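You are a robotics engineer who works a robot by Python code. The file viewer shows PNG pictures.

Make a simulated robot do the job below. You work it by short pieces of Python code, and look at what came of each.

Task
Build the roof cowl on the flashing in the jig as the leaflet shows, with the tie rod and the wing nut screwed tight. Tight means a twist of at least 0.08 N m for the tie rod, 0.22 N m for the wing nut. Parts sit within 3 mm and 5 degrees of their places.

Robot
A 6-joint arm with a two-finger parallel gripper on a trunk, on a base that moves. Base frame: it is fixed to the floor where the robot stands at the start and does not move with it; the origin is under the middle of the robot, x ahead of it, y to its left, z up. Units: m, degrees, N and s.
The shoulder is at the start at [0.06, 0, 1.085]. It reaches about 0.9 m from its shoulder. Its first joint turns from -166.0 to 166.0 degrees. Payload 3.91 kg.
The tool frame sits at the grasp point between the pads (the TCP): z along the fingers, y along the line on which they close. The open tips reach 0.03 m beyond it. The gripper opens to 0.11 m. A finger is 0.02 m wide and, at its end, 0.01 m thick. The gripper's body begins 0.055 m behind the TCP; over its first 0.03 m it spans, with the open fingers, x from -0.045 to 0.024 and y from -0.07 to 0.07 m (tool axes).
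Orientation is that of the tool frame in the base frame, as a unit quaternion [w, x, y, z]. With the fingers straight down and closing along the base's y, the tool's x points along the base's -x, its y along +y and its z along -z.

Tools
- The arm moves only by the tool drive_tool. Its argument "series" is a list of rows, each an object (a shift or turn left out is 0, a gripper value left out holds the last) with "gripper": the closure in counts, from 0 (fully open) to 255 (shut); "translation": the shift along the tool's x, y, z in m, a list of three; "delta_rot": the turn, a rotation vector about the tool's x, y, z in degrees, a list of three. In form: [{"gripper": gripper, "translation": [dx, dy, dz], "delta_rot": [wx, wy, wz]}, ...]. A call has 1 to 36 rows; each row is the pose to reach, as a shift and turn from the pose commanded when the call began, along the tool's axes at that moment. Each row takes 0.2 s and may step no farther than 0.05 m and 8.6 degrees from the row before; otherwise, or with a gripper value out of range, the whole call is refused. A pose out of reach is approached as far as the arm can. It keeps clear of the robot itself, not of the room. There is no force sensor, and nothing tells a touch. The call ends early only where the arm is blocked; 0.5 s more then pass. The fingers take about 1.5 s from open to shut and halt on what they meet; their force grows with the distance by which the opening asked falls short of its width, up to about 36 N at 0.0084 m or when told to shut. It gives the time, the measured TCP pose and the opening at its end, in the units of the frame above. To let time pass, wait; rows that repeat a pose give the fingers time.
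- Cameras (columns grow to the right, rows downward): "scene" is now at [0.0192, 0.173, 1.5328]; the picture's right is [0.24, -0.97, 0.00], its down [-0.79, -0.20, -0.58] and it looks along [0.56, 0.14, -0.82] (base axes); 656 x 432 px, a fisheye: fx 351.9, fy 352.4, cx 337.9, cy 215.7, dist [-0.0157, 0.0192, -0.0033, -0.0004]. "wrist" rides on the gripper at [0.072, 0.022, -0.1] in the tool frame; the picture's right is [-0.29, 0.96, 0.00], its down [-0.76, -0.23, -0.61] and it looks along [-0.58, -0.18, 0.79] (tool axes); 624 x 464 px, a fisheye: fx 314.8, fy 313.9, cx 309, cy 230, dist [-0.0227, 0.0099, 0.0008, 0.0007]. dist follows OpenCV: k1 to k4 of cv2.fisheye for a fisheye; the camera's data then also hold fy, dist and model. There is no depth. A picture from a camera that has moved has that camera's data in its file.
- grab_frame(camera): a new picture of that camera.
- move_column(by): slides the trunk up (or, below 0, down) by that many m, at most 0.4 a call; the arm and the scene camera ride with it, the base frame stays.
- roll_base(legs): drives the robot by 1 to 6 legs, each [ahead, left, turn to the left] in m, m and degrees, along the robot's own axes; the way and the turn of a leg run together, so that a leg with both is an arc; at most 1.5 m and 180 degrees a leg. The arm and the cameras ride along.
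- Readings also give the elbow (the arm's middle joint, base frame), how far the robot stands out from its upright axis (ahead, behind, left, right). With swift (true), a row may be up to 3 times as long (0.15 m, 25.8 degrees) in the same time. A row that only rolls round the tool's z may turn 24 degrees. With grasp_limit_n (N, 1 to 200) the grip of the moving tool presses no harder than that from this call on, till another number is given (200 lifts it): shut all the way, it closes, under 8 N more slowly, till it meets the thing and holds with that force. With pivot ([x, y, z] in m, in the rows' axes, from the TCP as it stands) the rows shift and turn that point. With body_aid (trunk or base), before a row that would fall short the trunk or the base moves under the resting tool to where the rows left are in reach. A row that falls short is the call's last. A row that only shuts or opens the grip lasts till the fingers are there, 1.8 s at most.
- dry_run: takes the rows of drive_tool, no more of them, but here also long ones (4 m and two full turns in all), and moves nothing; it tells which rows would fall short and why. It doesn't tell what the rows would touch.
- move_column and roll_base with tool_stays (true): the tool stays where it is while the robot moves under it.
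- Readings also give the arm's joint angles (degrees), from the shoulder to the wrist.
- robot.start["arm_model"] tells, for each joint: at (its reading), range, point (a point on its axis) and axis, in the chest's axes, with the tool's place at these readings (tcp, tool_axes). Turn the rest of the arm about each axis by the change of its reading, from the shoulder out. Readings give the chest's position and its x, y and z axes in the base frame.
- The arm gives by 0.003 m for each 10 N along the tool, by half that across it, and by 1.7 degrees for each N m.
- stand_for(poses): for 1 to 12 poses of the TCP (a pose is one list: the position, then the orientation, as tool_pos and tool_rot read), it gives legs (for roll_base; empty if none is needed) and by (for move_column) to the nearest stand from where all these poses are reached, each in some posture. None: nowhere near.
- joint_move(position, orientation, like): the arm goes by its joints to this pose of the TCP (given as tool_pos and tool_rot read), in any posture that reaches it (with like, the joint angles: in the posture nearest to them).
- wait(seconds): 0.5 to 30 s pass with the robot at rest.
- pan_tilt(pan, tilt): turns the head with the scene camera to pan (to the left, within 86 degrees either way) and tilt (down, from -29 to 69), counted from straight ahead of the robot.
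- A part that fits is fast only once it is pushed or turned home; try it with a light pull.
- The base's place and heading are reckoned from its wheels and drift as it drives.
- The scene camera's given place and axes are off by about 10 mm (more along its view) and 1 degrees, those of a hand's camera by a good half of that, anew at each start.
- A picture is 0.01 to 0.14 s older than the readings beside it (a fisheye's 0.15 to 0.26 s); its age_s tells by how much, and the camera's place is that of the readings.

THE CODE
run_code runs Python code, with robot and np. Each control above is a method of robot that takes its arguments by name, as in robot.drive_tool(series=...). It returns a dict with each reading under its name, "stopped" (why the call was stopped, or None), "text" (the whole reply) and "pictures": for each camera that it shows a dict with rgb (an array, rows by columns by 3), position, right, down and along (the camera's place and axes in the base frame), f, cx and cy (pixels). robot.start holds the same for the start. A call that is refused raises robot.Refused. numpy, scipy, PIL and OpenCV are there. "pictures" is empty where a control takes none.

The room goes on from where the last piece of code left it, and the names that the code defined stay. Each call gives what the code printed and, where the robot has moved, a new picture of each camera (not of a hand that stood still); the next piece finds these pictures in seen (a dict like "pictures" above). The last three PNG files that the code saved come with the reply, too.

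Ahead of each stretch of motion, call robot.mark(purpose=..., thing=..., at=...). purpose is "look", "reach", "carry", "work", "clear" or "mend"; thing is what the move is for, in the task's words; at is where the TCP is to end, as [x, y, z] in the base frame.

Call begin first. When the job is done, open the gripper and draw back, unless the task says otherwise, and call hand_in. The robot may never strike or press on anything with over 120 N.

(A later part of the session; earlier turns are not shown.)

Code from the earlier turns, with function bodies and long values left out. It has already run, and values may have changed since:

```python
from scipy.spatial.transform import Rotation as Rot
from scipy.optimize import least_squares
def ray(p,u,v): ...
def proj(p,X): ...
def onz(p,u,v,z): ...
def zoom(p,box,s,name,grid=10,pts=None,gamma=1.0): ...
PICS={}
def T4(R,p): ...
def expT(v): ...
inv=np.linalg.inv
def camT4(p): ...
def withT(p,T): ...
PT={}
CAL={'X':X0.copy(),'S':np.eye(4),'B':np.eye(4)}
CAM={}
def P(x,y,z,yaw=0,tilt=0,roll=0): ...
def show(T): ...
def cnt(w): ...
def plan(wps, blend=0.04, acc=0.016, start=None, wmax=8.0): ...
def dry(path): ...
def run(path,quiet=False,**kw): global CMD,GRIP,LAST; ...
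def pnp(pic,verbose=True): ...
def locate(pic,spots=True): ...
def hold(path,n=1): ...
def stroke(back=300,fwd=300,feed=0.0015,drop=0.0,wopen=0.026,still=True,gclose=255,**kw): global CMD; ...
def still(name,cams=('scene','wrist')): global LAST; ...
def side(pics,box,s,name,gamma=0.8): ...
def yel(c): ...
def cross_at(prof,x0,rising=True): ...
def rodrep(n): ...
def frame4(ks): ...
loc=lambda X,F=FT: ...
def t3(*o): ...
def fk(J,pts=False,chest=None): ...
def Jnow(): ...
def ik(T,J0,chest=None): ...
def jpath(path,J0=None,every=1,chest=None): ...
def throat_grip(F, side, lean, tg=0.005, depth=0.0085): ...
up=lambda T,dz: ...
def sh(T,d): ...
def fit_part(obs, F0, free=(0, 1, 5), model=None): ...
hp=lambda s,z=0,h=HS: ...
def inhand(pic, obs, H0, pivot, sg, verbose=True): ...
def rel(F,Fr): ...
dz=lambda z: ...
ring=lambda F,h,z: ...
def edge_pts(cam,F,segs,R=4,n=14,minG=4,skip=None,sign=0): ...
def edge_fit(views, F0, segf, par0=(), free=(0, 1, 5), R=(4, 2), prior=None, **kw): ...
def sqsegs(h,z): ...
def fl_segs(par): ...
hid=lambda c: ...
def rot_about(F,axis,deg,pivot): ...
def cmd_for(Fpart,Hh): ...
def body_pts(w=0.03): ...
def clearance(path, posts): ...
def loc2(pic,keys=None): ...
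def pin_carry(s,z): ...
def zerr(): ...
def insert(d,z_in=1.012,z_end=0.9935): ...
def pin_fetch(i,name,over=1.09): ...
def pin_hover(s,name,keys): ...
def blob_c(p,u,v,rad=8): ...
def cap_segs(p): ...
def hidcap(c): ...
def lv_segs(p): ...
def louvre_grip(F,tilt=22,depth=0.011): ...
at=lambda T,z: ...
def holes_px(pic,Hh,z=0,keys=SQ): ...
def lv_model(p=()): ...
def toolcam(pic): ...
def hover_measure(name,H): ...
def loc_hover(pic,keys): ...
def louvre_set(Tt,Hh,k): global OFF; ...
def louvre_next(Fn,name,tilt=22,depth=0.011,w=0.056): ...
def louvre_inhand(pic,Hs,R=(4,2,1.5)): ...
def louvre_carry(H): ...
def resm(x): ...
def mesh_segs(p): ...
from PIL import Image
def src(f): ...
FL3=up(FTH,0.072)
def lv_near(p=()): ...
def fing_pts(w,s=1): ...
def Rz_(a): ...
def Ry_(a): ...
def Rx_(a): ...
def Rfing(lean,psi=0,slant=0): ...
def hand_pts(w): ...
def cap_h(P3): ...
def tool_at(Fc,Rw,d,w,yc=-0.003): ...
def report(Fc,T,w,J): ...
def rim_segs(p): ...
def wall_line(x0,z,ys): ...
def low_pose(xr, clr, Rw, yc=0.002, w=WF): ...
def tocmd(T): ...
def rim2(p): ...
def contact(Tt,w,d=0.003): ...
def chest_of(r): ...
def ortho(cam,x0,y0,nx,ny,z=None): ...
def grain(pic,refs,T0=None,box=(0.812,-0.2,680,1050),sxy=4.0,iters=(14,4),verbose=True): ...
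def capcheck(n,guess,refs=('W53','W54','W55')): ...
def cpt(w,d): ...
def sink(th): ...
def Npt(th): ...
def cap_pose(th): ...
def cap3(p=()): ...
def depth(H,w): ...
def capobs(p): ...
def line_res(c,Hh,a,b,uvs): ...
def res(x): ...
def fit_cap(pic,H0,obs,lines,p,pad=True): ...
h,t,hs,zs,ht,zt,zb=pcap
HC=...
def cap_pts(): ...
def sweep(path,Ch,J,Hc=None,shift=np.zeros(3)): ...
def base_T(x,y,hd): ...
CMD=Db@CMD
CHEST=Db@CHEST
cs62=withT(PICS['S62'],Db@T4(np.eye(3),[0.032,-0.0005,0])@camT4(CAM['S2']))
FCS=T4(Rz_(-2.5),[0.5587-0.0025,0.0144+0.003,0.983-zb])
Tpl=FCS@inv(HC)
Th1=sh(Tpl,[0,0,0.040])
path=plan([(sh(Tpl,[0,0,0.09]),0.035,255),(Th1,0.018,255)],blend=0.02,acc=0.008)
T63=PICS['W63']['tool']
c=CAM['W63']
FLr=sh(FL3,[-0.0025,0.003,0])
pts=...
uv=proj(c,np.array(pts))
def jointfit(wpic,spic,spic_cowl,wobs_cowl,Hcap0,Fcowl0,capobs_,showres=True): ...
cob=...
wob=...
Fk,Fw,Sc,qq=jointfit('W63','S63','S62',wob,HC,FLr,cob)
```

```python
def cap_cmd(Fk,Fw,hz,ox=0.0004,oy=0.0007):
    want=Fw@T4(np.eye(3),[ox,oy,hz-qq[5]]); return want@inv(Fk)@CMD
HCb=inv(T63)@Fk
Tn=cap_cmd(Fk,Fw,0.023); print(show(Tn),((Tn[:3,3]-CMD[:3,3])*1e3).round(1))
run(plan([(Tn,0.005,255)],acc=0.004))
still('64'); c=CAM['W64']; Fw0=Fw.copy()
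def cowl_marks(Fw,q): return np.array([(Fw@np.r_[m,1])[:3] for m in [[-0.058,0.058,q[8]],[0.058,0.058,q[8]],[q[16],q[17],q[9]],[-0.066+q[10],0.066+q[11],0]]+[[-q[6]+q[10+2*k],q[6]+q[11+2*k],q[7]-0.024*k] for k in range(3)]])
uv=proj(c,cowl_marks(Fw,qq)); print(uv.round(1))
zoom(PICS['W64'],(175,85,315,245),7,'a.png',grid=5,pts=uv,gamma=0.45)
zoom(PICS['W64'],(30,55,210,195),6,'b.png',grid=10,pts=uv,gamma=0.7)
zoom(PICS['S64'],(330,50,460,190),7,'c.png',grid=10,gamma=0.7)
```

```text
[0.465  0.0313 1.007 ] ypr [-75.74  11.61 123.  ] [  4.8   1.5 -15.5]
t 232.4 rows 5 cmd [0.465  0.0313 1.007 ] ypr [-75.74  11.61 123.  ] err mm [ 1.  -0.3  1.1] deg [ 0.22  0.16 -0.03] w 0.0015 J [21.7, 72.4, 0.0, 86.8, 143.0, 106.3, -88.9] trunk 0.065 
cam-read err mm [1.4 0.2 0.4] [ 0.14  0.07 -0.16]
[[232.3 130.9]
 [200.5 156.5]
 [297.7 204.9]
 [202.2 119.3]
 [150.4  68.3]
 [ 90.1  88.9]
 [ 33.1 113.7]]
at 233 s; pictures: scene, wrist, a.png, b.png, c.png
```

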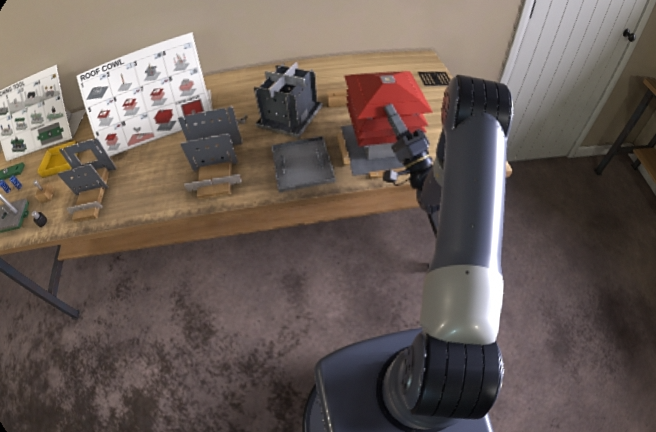

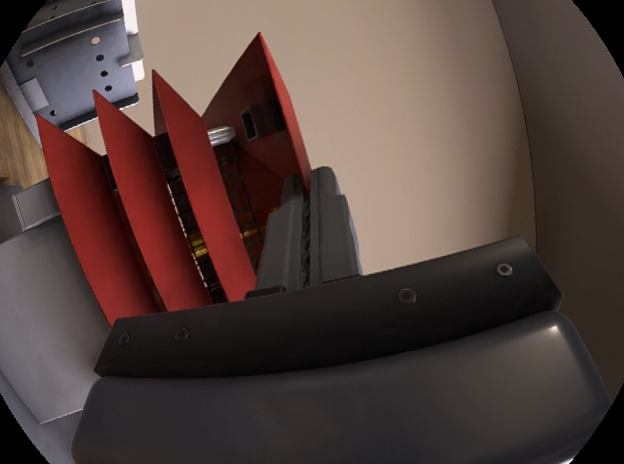

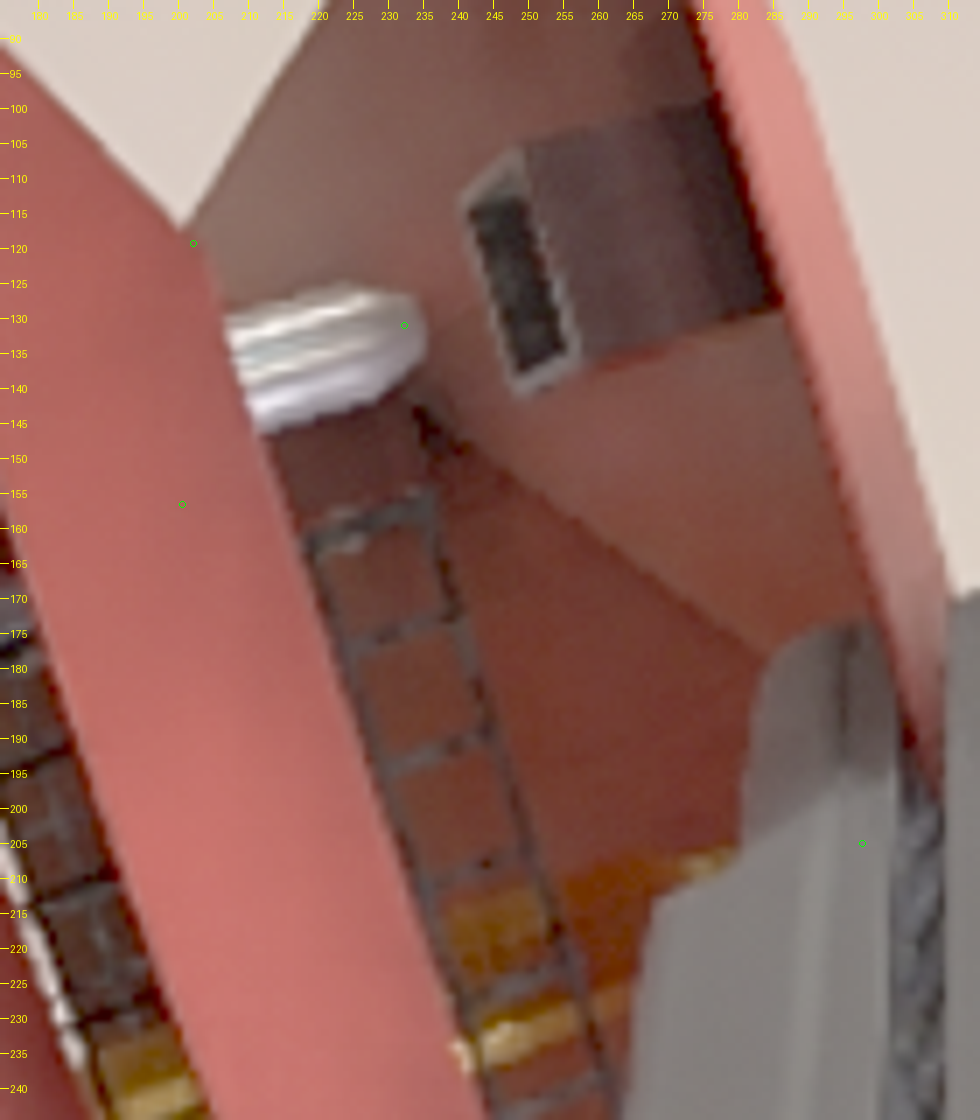

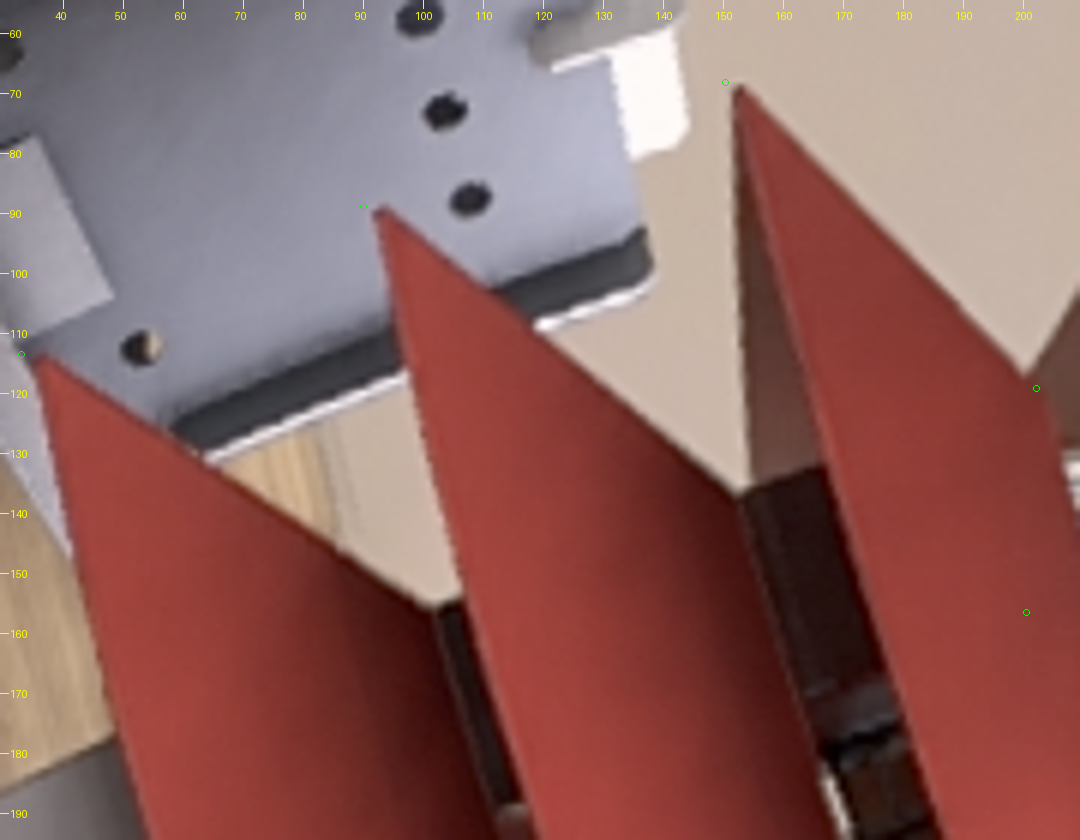

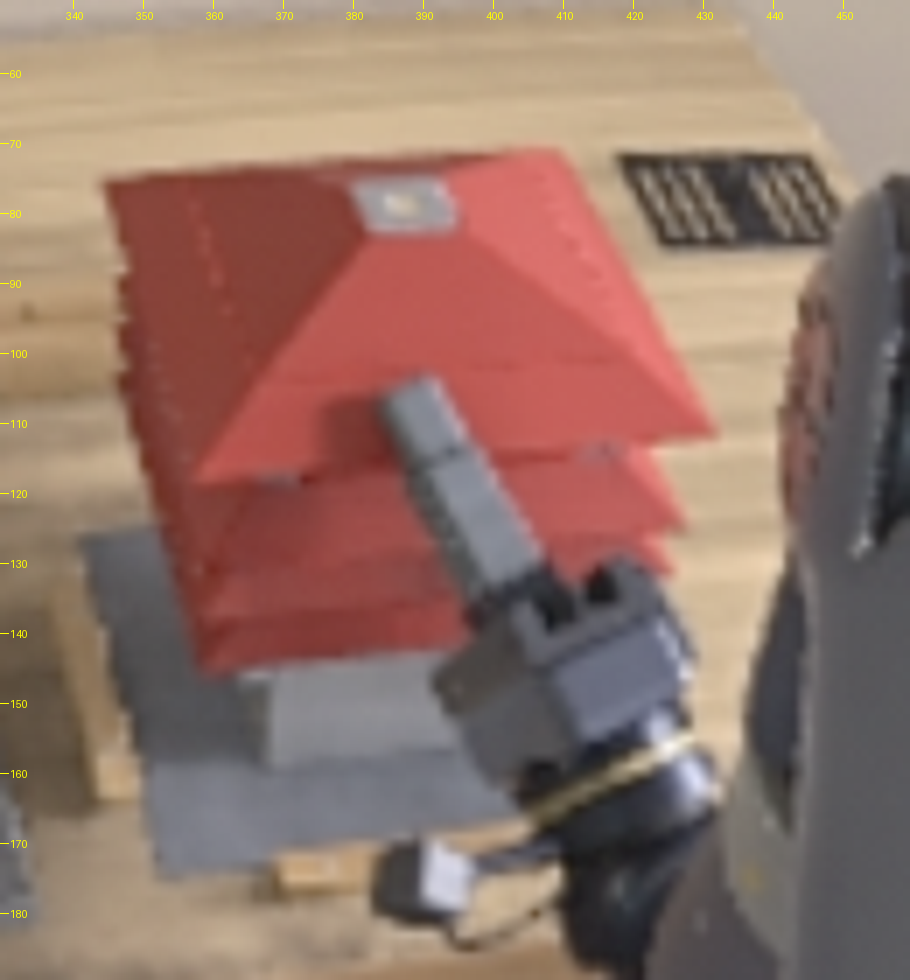

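```python
cob2={k:v for k,v in cob.items()}
wob={'pin_nl':(234.7,131.3,0.6),'c0':(152.5,68.2,0.6),'c1':(92.3,88.7,0.6),'c2':(35.5,113.2,0.8)}
Fk,Fw,Sc,qq=jointfit('W64','S64','S62',wob,HCb,Fw0,cob2)
```

```text
points [ 0.1  0.5  0.4  2.  -0.7 -1.  -0.4 -0.5 -0.3 -0.   0.2  0.1  0.  -0.7  0.2 -0.6  1.   0.3 -0.3  0.   0.9  0.  -0.4 -0.4  0.1  1.5  0.4  0.6  0.6  0.   0.9]
lines [(0, 0.05), (2, 0.03), (3, -0.01), (4, 0.11), (5, -0.06), (6, 0.1), (7, -0.11), (8, 0.07), (9, 0.1), (10, -0.05), (11, -0.08), (12, -0.11), (13, -0.08), (14, 0.07), (15, -0.06), (16, -0.17), (17, -0.07), (18, 0.13), (19, 0.02), (20, -0.08), (21, -0.0), (22, 0.0), (23, 0.2), (24, -0.08), (25, 0.1), (26, -0.15), (27, -0.26), (28, 0.09), (29, -0.01), (30, 0.14)]
q mm [ 91.8   1.1  18.7  16.8  41.1  -3.1  88.  -18.2  14.5  60.    0.2   0.2   0.2   0.3  -0.4   0.1   0.6   1.2]
sleeve plane centre rel. cowl mm, rpy [ 0.68  1.38 22.42 -0.01  0.19 -0.22] sd [0.67 0.34 0.29 0.21 0.22 0.23]
cowl [0.5604 0.017  0.9853] [-0.24  0.12 -2.22]
at 233 s; pictures: none, as the robot has not moved
```

```python
Tn=sh(CMD,[-0.0002,-0.0004,-0.0125])
run(plan([(Tn,0.003,255)],acc=0.003))
still('65'); c=CAM['W65']
uv=proj(c,cowl_marks(Fw,qq)); print(uv.round(1))
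zoom(PICS['W65'],(50,20,330,245),4,'a.png',grid=10,pts=uv,gamma=0.45)
zoom(PICS['S65'],(330,50,460,190),7,'c.png',grid=10,gamma=0.7)
```

```text
t 234.4 rows 6 cmd [0.4648 0.0309 0.9945] ypr [-75.74  11.61 123.  ] err mm [0.7 0.6 0.6] deg [ 0.22  0.16 -0.03] w 0.0015 J [21.8, 74.3, 0.0, 85.7, 142.8, 107.0, -89.4] trunk 0.065 
cam-read err mm [-0.5 -0.2  1.3] [ 0.21  0.02 -0.23]
[[258.8 125.4]
 [216.5 152.1]
 [312.7 199.2]
 [230.6 113.7]
 [185.3  62.1]
 [125.2  79.2]
 [ 66.4 101.4]]
at 235 s; pictures: scene, wrist, a.png, c.png
```

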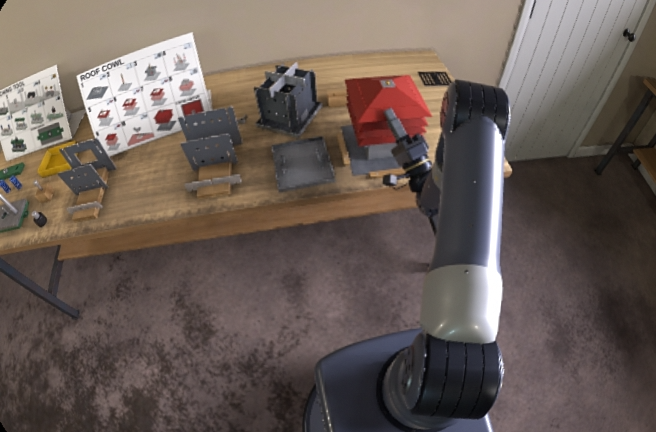

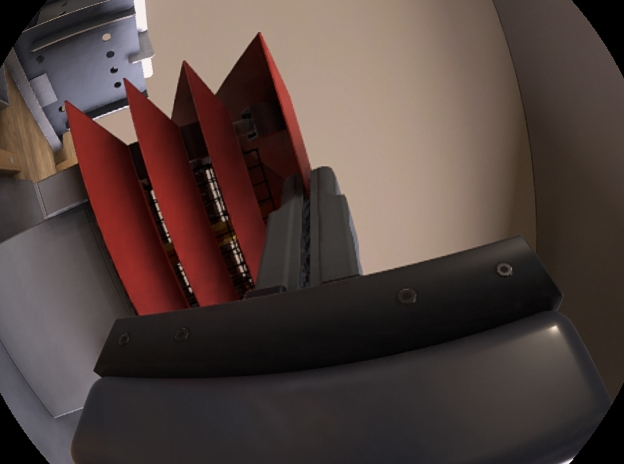

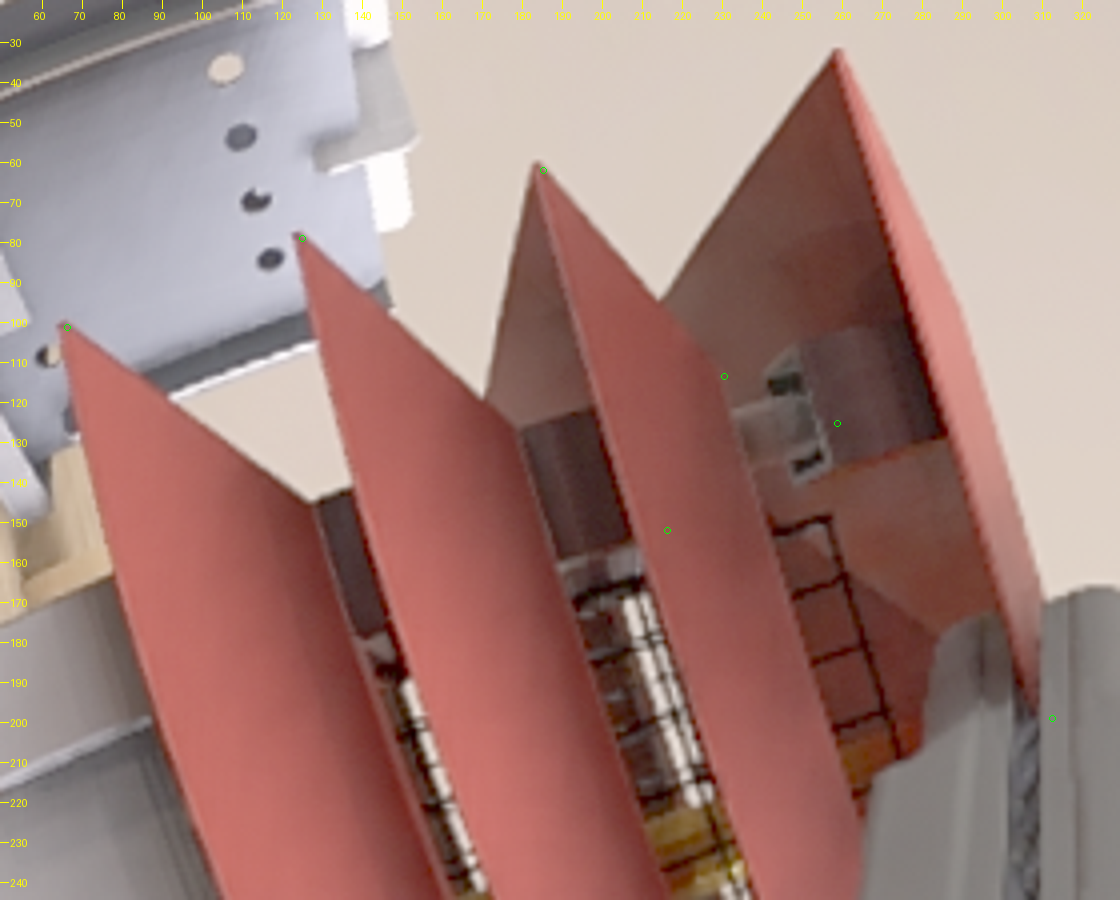

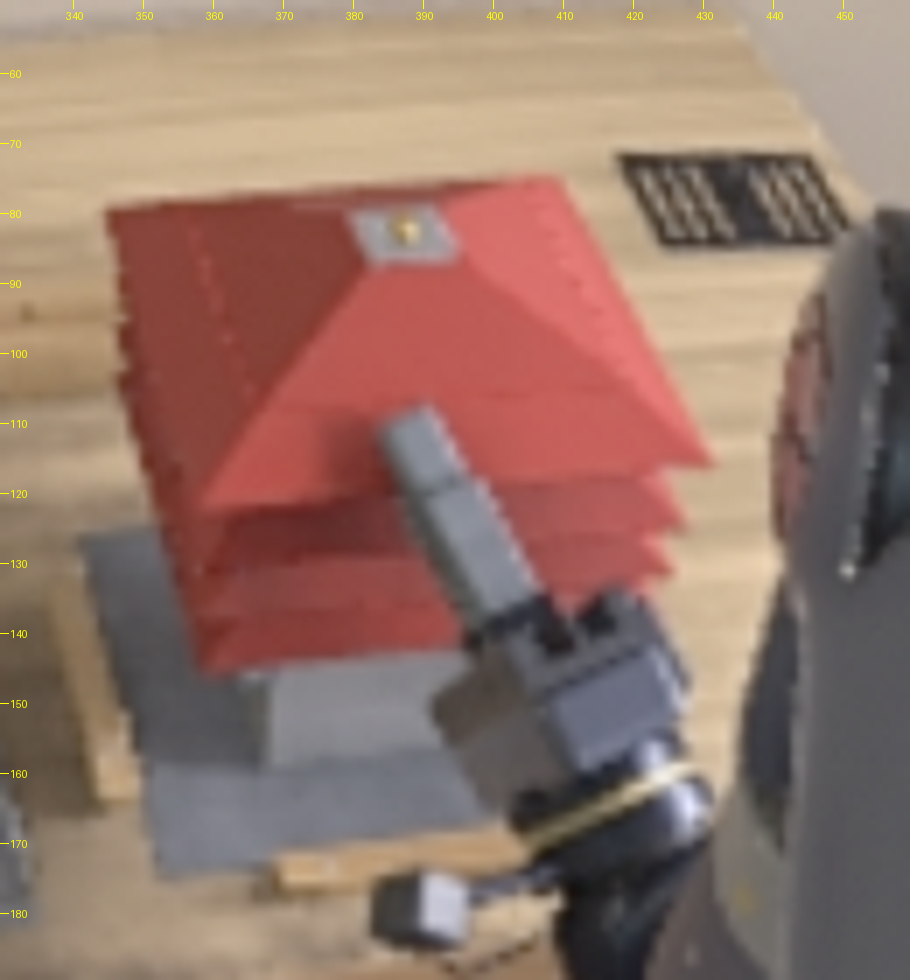

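```python
Tn=sh(CMD,[0,0,-0.0104])
run(plan([(Tn,0.003,255)],acc=0.003))
still('66'); c=CAM['W66']
uv=proj(c,cowl_marks(Fw,qq)); print(uv.round(1))
zoom(PICS['W66'],(70,20,350,305),4,'a.png',grid=10,pts=uv,gamma=0.45)
zoom(PICS['S66'],(330,50,460,190),7,'c.png',grid=10,gamma=0.7)
```

```text
t 236.2 rows 5 cmd [0.4648 0.0309 0.9841] ypr [-75.74  11.61 123.  ] err mm [ 1.1 -1.   1.3] deg [ 0.16 -0.02 -0.08] w 0.0015 J [21.7, 75.9, 0.0, 84.6, 142.7, 107.4, -89.8] trunk 0.065 
cam-read err mm [ 0.9 -1.5  0.1] [ 0.17 -0.19 -0.18]
[[275.9 118.2]
 [226.2 147.5]
 [322.9 193.7]
 [249.7 105.7]
 [209.1  53. ]
 [149.5  67.5]
 [ 89.4  87.5]]
at 237 s; pictures: scene, wrist, a.png, c.png
```

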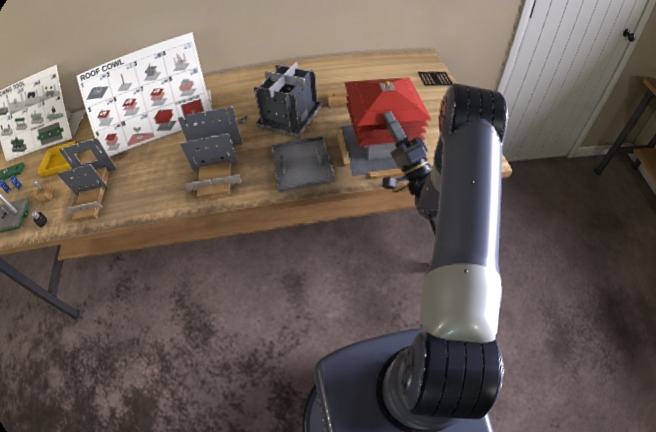

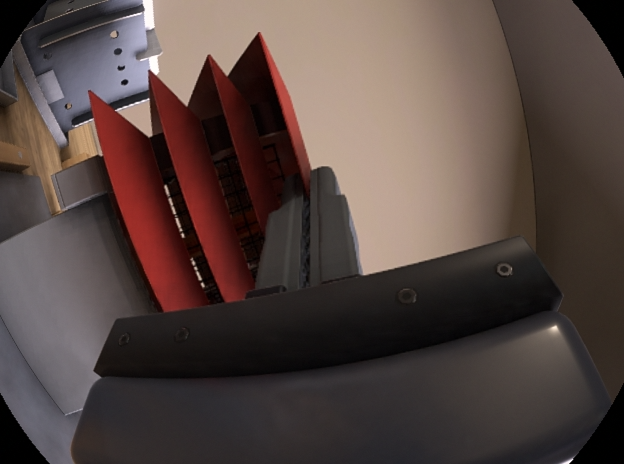

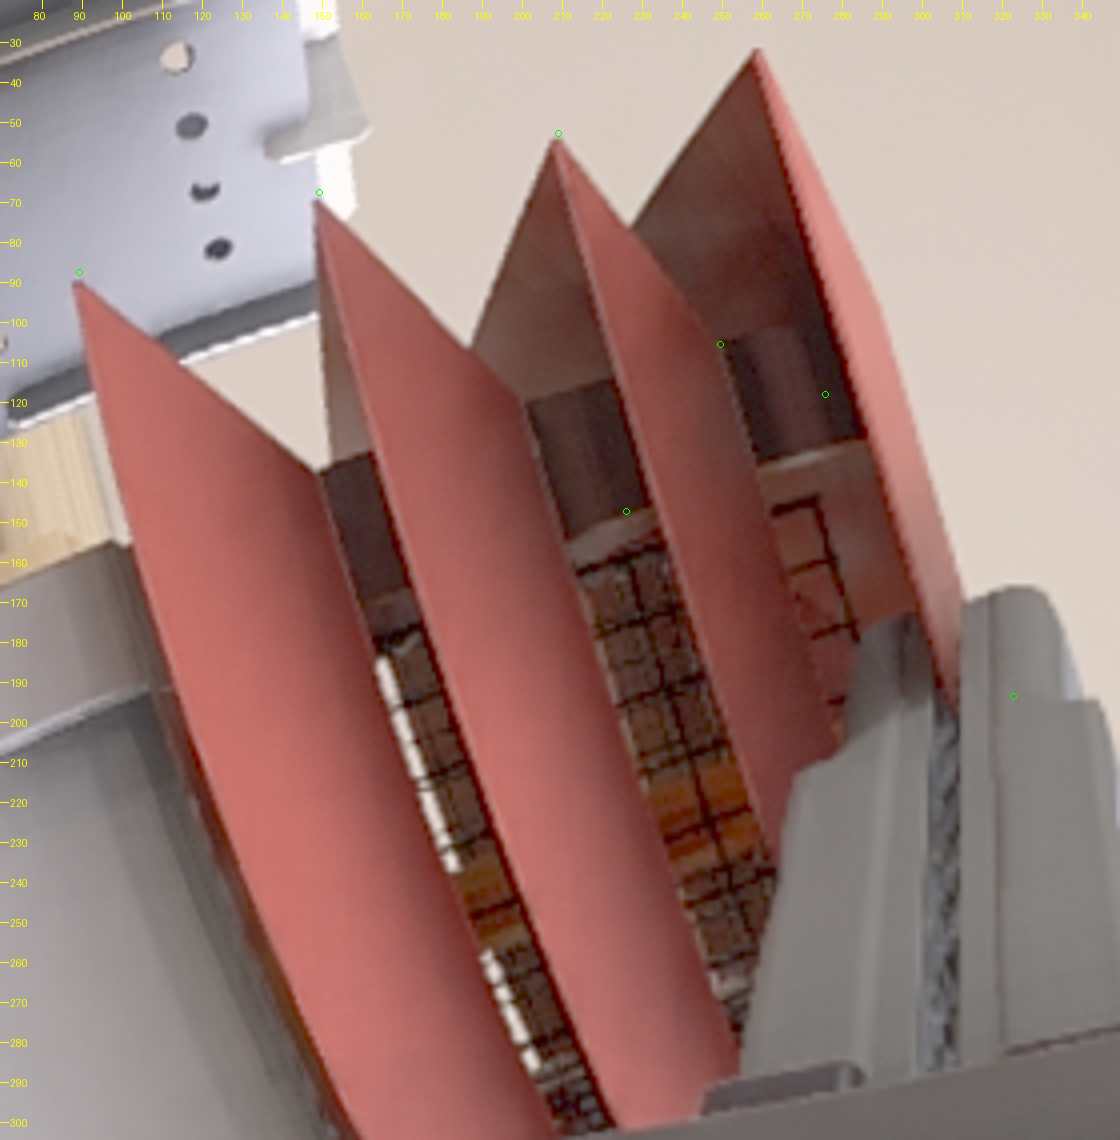

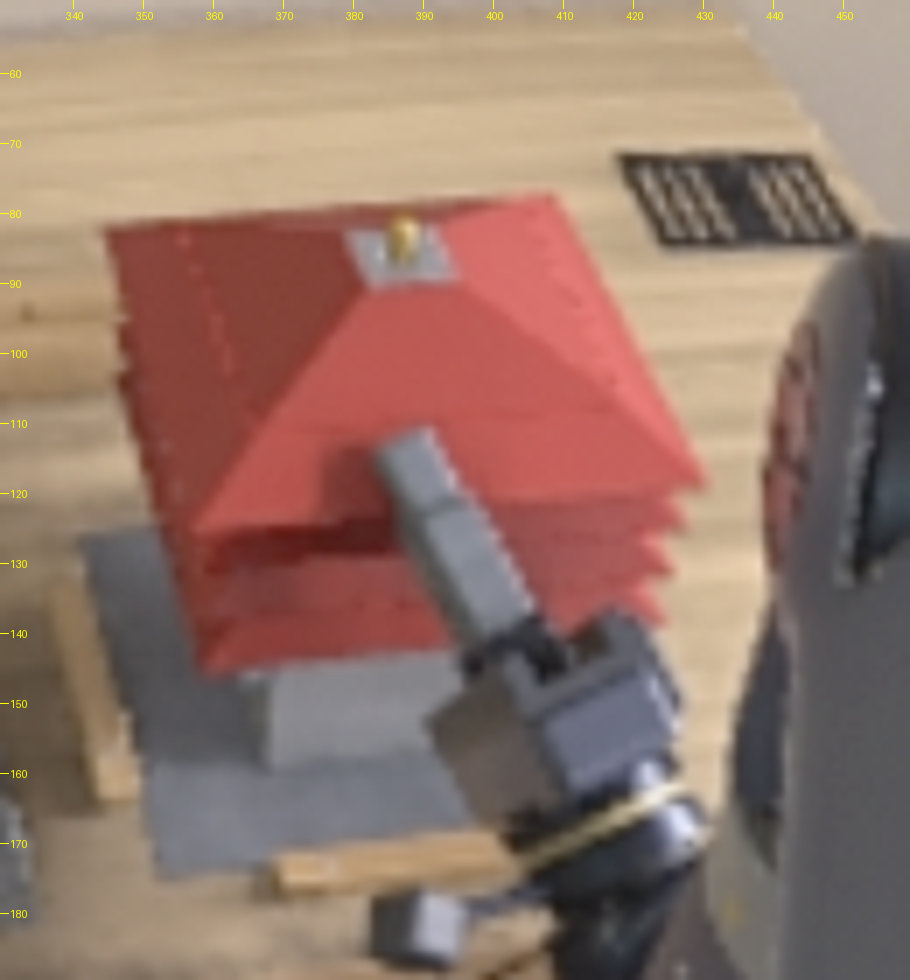

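```python
NUT=np.array([0.7594,0.4079,0.828]); tiles=[]; names=[]
for k in PICS:
    c=CAM.get(k)
    if c is None or k[0]=='t': continue
    u,v=proj(c,[NUT])[0]; d=np.linalg.norm(NUT-c['position'])
    if (NUT-c['position'])@c['along']>0 and 20<u<c['rgb'].shape[1]-20 and 20<v<(330 if k[0]=='W' else 410) and (k in('S0','S1','S2','S49','S57','S62','S66') or k in ('W0','W2','W20','W23','W26','W28','W30','W31','W35','W39','W44','W49','W50','W51')):
        r_=int(0.035*330/d)+1; u0,v0=int(u)-r_,int(v)-r_
        if u0<0 or v0<0: continue
        im=Image.fromarray((255*(c['rgb'][v0:v0+2*r_,u0:u0+2*r_]/255.)**0.7).astype(np.uint8)).resize((260,260),Image.BICUBIC); tiles.append(np.array(im)); names.append(k)
print(names)
while len(tiles)%5: tiles.append(np.zeros_like(tiles[0]))
Image.fromarray(np.vstack([np.hstack(tiles[i:i+5]) for i in range(0,len(tiles),5)])).save('a.png')
zoom(PICS['S49'],(30,85,260,245),5,'b.png',grid=20,gamma=0.8)
```

```text
['S0', 'S1', 'S2', 'W2', 'W26', 'W30', 'W31', 'W35', 'W39', 'W44', 'S49', 'W49', 'W51', 'S57', 'S62', 'S66']
at 237 s; pictures: a.png, b.png
```

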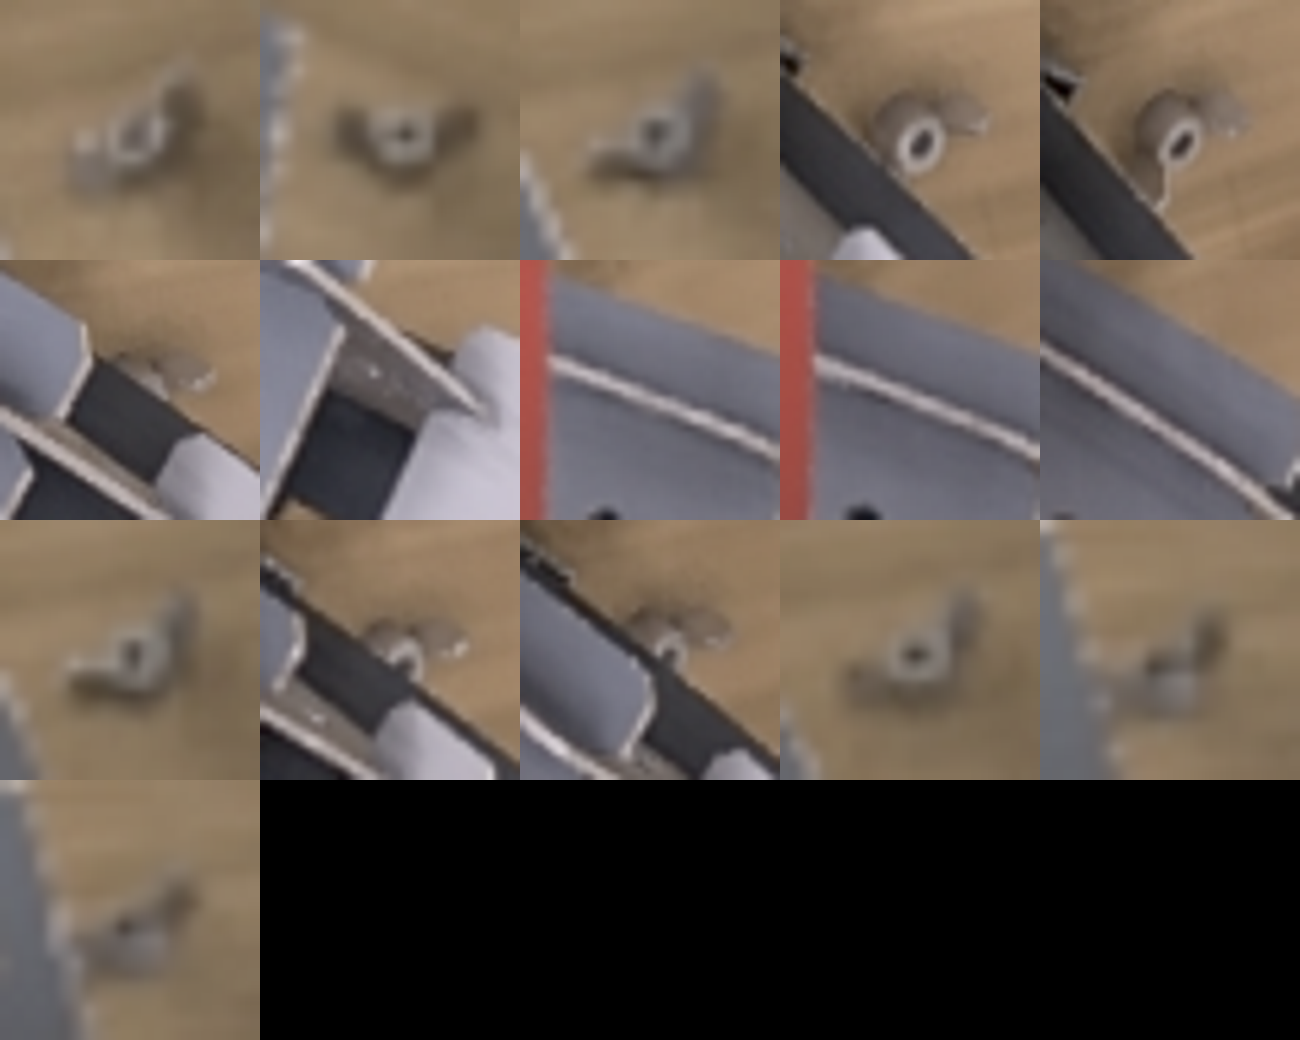

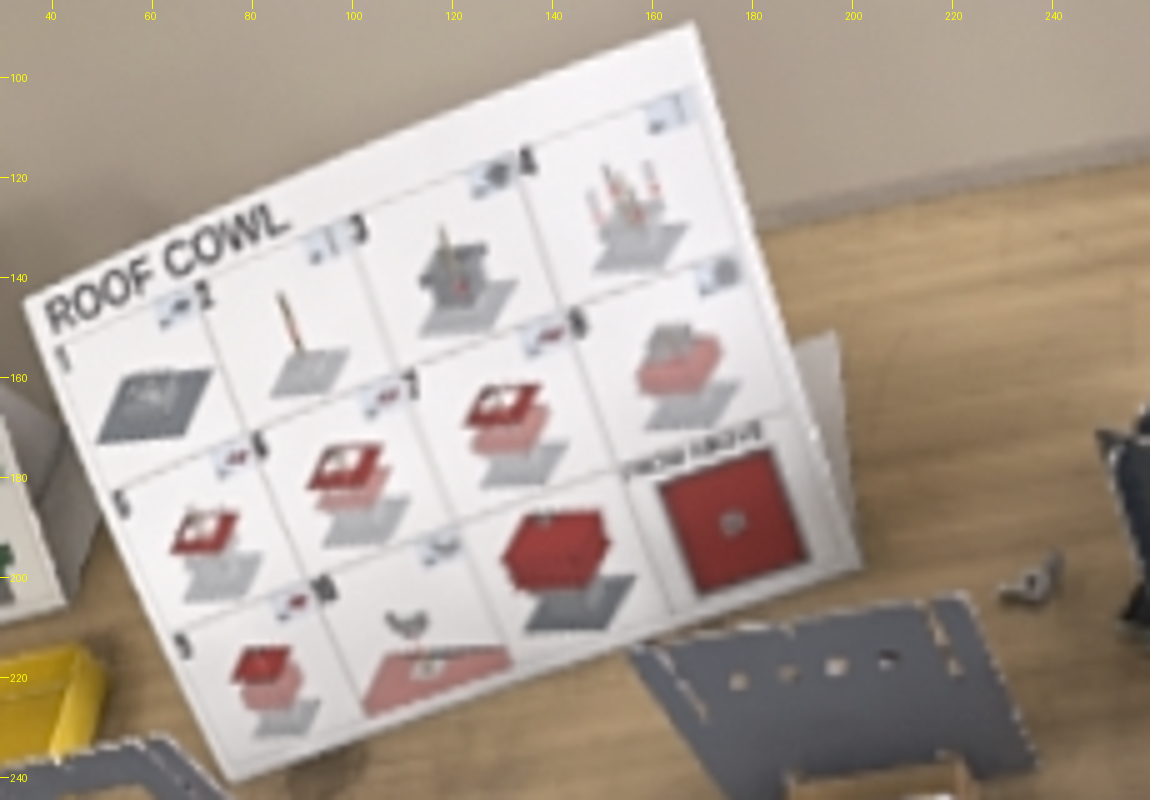

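```python
zoom(PICS['S49'],(150,115,345,260),6,'a.png',grid=10,gamma=0.6)
zoom(PICS['S66'],(165,50,335,170),7,'b.png',grid=10,gamma=0.6)
zoom(PICS['W31'],(400,40,624,290),5,'c.png',grid=10,gamma=0.6)
```

```text
at 237 s; pictures: a.png, b.png, c.png
```

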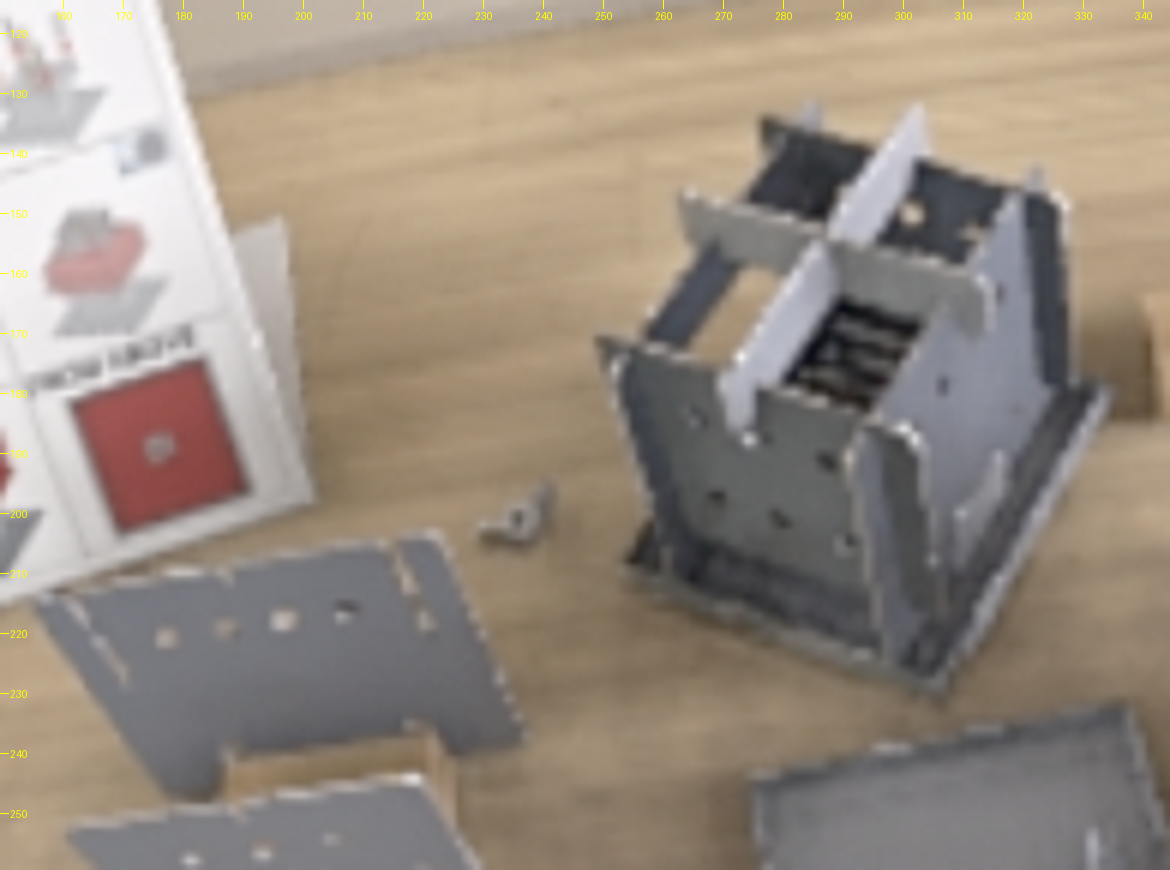

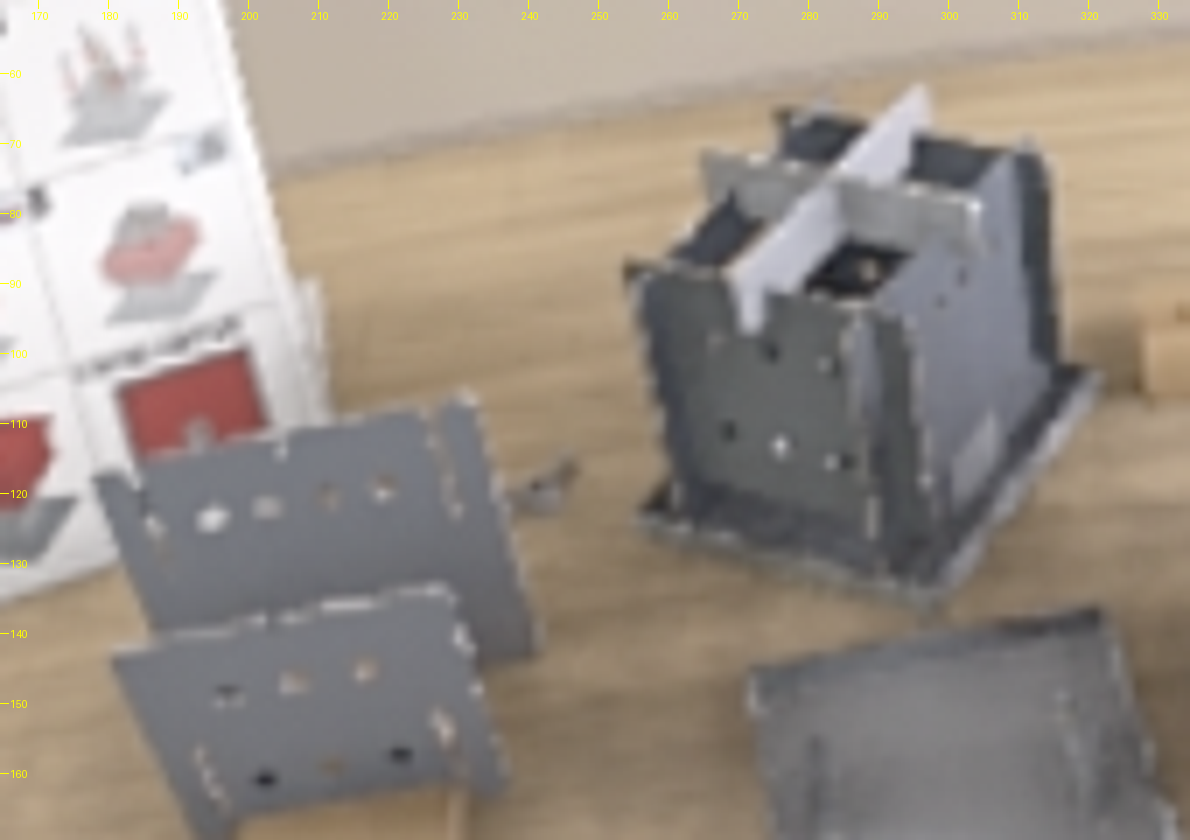

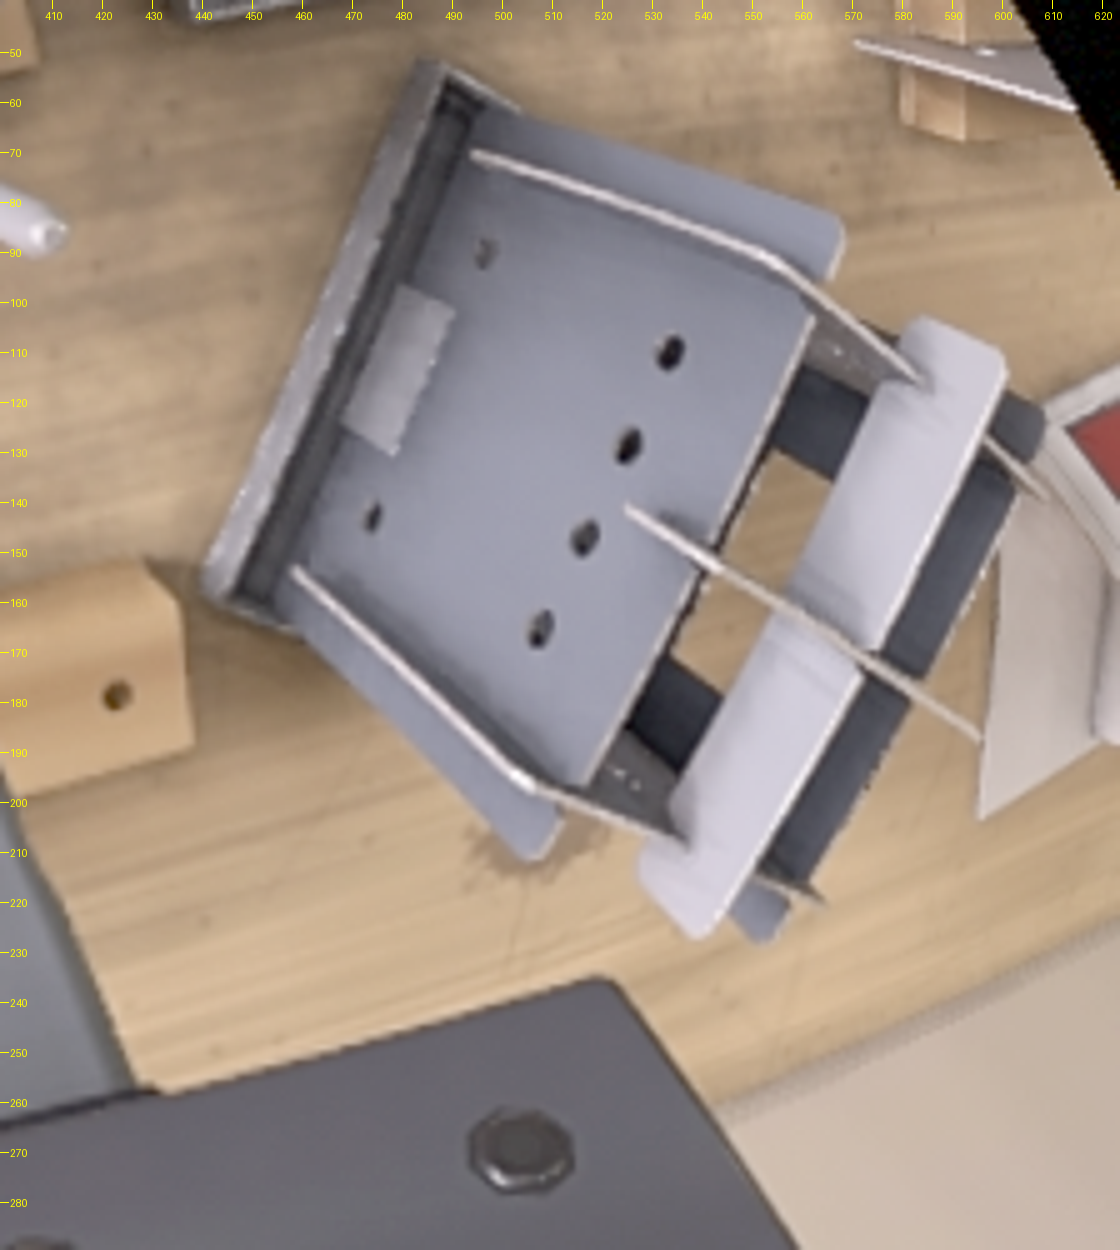

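```python
cA=withT(PICS['S49'],camT4(CAM['S2'])); cB=withT(PICS['S66'],T4(np.eye(3),[0.0025,-0.003,0])@camT4(cs62)); cC=CAM['W31']
def tri3(obs):
    A=np.zeros((3,3)); b=np.zeros(3)
    for c,(u,v) in obs:
        d=ray(c,u,v); d=d/np.linalg.norm(d); M=np.eye(3)-np.outer(d,d); A+=M; b+=M@c['position']
    X=np.linalg.solve(A,b); return X,[np.round(proj(c,[X])[0]-uv,1).tolist() for c,uv in obs]
SV={}
for nm,o in {'top nl':[(cA,(249,171)),(cB,(253.5,87)),(cC,(609,139))],'cross l':[(cA,(262.5,146.5)),(cB,(264.5,71)),(cC,(596,188))],'top fl':[(cA,(276,134)),(cB,(275,65)),(cC,(564,220))],
  'cross n':[(cA,(270,177)),(cB,(268,88)),(cC,(600,112))],'tray nl':[(cA,(253.5,207.5)),(cB,(255.5,123))],'plate tr':[(cA,(222,203)),(cB,(232,105.5))],'plate tl':[(cA,(155,213.5)),(cB,(178,118))],'plate br':[(cA,(237,238)),(cB,(242,142.5))],'leaf back':[(cA,(196,151)),(cB,(209.5,89.5)),(cC,(595,203))]}.items():
    X,e=tri3(o); SV[nm]=X; print(nm,X.round(3),e)
print({k:PT[k].round(3) for k in PT if k.startswith('lf_') or k=='nut'})
w1,w2=onz(cA,229.7,203.3,0.838),onz(cA,241,195.5,0.838); print(w1.round(4),w2.round(4),np.degrees(np.arctan2(*(w2-w1)[1::-1])),np.linalg.norm(w2-w1))
```

```text
top nl [0.738 0.35  0.957] [[-0.6, -0.1], [0.3, -0.3], [-0.6, -0.7]]
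cross l [0.79  0.313 0.974] [[-0.7, 0.0], [0.4, -0.5], [-0.7, -1.0]]
top fl [0.843 0.28  0.956] [[-0.8, 0.3], [0.6, -0.1], [-0.0, 0.2]]
cross n [0.691 0.304 0.974] [[-1.4, 0.8], [1.3, 0.1], [1.0, 1.5]]
tray nl [0.74  0.367 0.818] [[-0.4, 0.0], [0.3, 0.0]]
plate tr [0.657 0.41  0.963] [[-0.3, -0.0], [0.2, 0.0]]
plate tl [0.678 0.577 0.945] [[0.2, 0.0], [-0.1, -0.0]]
plate br [0.654 0.412 0.824] [[0.1, 0.0], [-0.1, -0.0]]
leaf back [0.99  0.536 0.817] [[-0.4, 0.4], [0.1, -0.5], [-0.4, -0.2]]
{'nut': array([0.759, 0.408, 0.832]), 'lf_br': array([0.798, 0.502, 0.824]), 'lf_tr': array([0.958, 0.529, 1.077]), 'lf_tl': array([0.923, 0.974, 1.062]), 'lf_bl': array([0.752, 0.932, 0.806])}
[0.751  0.4238 0.838 ] [0.7692 0.3932 0.838 ] -59.2291218467225 0.03555779318940003
at 237 s; pictures: none, as the robot has not moved
```

```python
g6=cnt(0.007)
Trel=CMD@T4(np.eye(3),[0,0.0009,0]); Tout=Trel@T4(np.eye(3),[0,0,-0.036]); Tout2=sh(Tout,[-0.012,-0.004,0.004])
pathA=[(Trel,g6),(Trel,g6)]+[(T,g6) for T,g in plan([(Tout,0.012,g6),(Tout2,0.012,g6)],blend=0.006,acc=0.008,start=Trel)]
J=sweep(pathA,CHEST,Jnow()); print(dry(pathA)); Ja=J.copy()
ROLL=0.32; Tpre=P(0.7594-ROLL,0.408+0.001,1.06,-65)
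Jb,e=ik(Tpre,np.array([-28,50,47,0,83,93.]),CHEST); print(Jb.round(1),e)
Jv=np.array([14,48,112,100,72,-25.])
from scipy.interpolate import CubicSpline
def jrows(Js,ss,g0,g1,vmax=0.044,wmax=8.0,Ch=None):
    cs_=CubicSpline(ss,np.array(Js),bc_type='natural'); s=np.linspace(0,1,400); Ts=[fk(cs_(x),chest=Ch) for x in s]
    dl=np.array([max(np.linalg.norm(b[:3,3]-a[:3,3])/vmax,np.degrees(Rot.from_matrix(a[:3,:3].T@b[:3,:3]).magnitude())/wmax) for a,b in zip(Ts[:-1],Ts[1:])]); L=np.r_[0,np.cumsum(dl)]
    N=int(np.ceil(L[-1]+2)); v=np.minimum(1,np.minimum(np.arange(N)+0.7,N-np.arange(N)-0.3)/2.2); cum=np.cumsum(v)/v.sum()*L[-1]
    return [(fk(cs_(np.interp(l,L,s)),chest=Ch),g0+(g1-g0)*l/L[-1]) for l in cum]
pathB=jrows([Ja,Jv,Jb],[0,0.4,1],g6,cnt(0.034)); print(len(pathB))
J=sweep(pathB,CHEST,Ja)
```

```text
[0.464 0.031 0.985] J [ 22.  76.  84. 143. 107. -90.] hand/cowl 0.000 fore/cowl 0.113 lowest 0.814  
[0.464 0.031 0.985] J [ 22.  76.  84. 143. 107. -90.] hand/cowl 0.000 fore/cowl 0.113 lowest 0.814  
[0.462 0.03  0.983] J [ 22.  76.  84. 142. 107. -90.] hand/cowl 0.000 fore/cowl 0.116 lowest 0.813  
[0.454 0.027 0.978] J [ 23.  77.  85. 142. 109. -91.] hand/cowl 0.000 fore/cowl 0.124 lowest 0.807  
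[0.445 0.023 0.972] J [ 24.  78.  86. 140. 110. -91.] hand/cowl 0.000 fore/cowl 0.133 lowest 0.801  
[0.436 0.02  0.967] J [ 25.  78.  87. 139. 111. -92.] hand/cowl 0.000 fore/cowl 0.142 lowest 0.797  
[0.427 0.017 0.969] J [ 26.  78.  88. 138. 112. -93.] hand/cowl 0.006 fore/cowl 0.151 lowest 0.798  
[0.424 0.016 0.97 ] J [ 26.  77.  89. 138. 112. -93.] hand/cowl 0.009 fore/cowl 0.154 lowest 0.799  
every row is in reach
[-27.6  54.   41.   -0.   85.1  92.9] 4.368796963833571e-11
27
[0.424 0.021 0.971] J [ 26.  77.  90. 137. 111. -91.] hand/cowl 0.008 fore/cowl 0.155 lowest 0.805  
[0.424 0.033 0.973] J [ 25.  75.  92. 135. 108. -87.] hand/cowl 0.008 fore/cowl 0.158 lowest 0.817  
[0.423 0.05  0.976] J [ 24.  72.  94. 133. 104. -82.] hand/cowl 0.010 fore/cowl 0.162 lowest 0.835  
[0.419 0.067 0.978] J [ 24.  69.  97. 130. 101. -77.] hand/cowl 0.014 fore/cowl 0.167 lowest 0.852  
[0.413 0.085 0.979] J [ 23.  66. 100. 128.  97. -72.] hand/cowl 0.021 fore/cowl 0.172 lowest 0.870  
[0.405 0.103 0.979] J [ 22.  64. 103. 125.  93. -67.] hand/cowl 0.033 fore/cowl 0.178 lowest 0.889  
[0.395 0.121 0.98 ] J [ 21.  61. 105. 122.  89. -61.] hand/cowl 0.046 fore/cowl 0.183 lowest 0.904  
[0.383 0.14  0.979] J [ 20.  58. 107. 119.  86. -55.] hand/cowl 0.066 fore/cowl 0.188 lowest 0.912  
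[0.37  0.158 0.979] J [ 19.  56. 109. 115.  82. -49.] hand/cowl 0.088 fore/cowl 0.192 lowest 0.919  
[0.356 0.177 0.978] J [ 18.  53. 111. 111.  79. -42.] hand/cowl 0.108 fore/cowl 0.194 lowest 0.923  
[0.342 0.195 0.978] J [ 16.  51. 112. 107.  75. -35.] hand/cowl 0.113 fore/cowl 0.194 lowest 0.928  
[0.33  0.213 0.977] J [ 15.  49. 112. 101.  73. -27.] hand/cowl 0.120 fore/cowl 0.191 lowest 0.933  
[0.319 0.231 0.977] J [ 12.  47. 111.  96.  70. -19.] hand/cowl 0.129 fore/cowl 0.183 lowest 0.939  
[0.311 0.249 0.977] J [ 10.  46. 109.  89.  69. -10.] hand/cowl 0.135 fore/cowl 0.171 lowest 0.945  
[0.307 0.265 0.978] J [  7.  45. 106.  82.  68.  -1.] hand/cowl 0.132 fore/cowl 0.155 lowest 0.948  
[0.307 0.281 0.978] J [  4.  44. 102.  75.  68.   8.] hand/cowl 0.129 fore/cowl 0.137 lowest 0.948  
[0.31  0.295 0.979] J [ 1. 45. 97. 67. 69. 18.] hand/cowl 0.124 fore/cowl 0.121 lowest 0.948  
[0.316 0.308 0.98 ] J [-2. 45. 92. 59. 70. 27.] hand/cowl 0.118 fore/cowl 0.112 lowest 0.948  
[0.325 0.32  0.981] J [-6. 46. 86. 51. 71. 36.] hand/cowl 0.122 fore/cowl 0.116 lowest 0.950  
[0.338 0.331 0.985] J [-9. 47. 79. 44. 73. 45.] hand/cowl 0.138 fore/cowl 0.133 lowest 0.953  
[0.353 0.343 0.99 ] J [-12.  48.  73.  36.  75.  54.] hand/cowl 0.163 fore/cowl 0.162 lowest 0.958  
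[0.37  0.354 0.997] J [-15.  49.  66.  28.  77.  62.] hand/cowl 0.189 fore/cowl 0.197 lowest 0.966  
[0.388 0.367 1.008] J [-19.  50.  60.  21.  79.  70.] hand/cowl 0.208 fore/cowl 0.235 lowest 0.976  
[0.406 0.38  1.022] J [-22.  51.  53.  14.  81.  78.] hand/cowl 0.229 fore/cowl 0.275 lowest 0.989  
[0.423 0.393 1.039] J [-25.  53.  47.   7.  83.  85.] hand/cowl 0.251 fore/cowl 0.311 lowest 1.007  
[0.435 0.404 1.054] J [-27.  54.  43.   2.  84.  91.] hand/cowl 0.271 fore/cowl 0.335 lowest 1.023  
[0.439 0.409 1.06 ] J [-28.  54.  41.  -0.  85.  93.] hand/cowl 0.279 fore/cowl 0.343 lowest 1.030
at 237 s; pictures: scene, wrist
```

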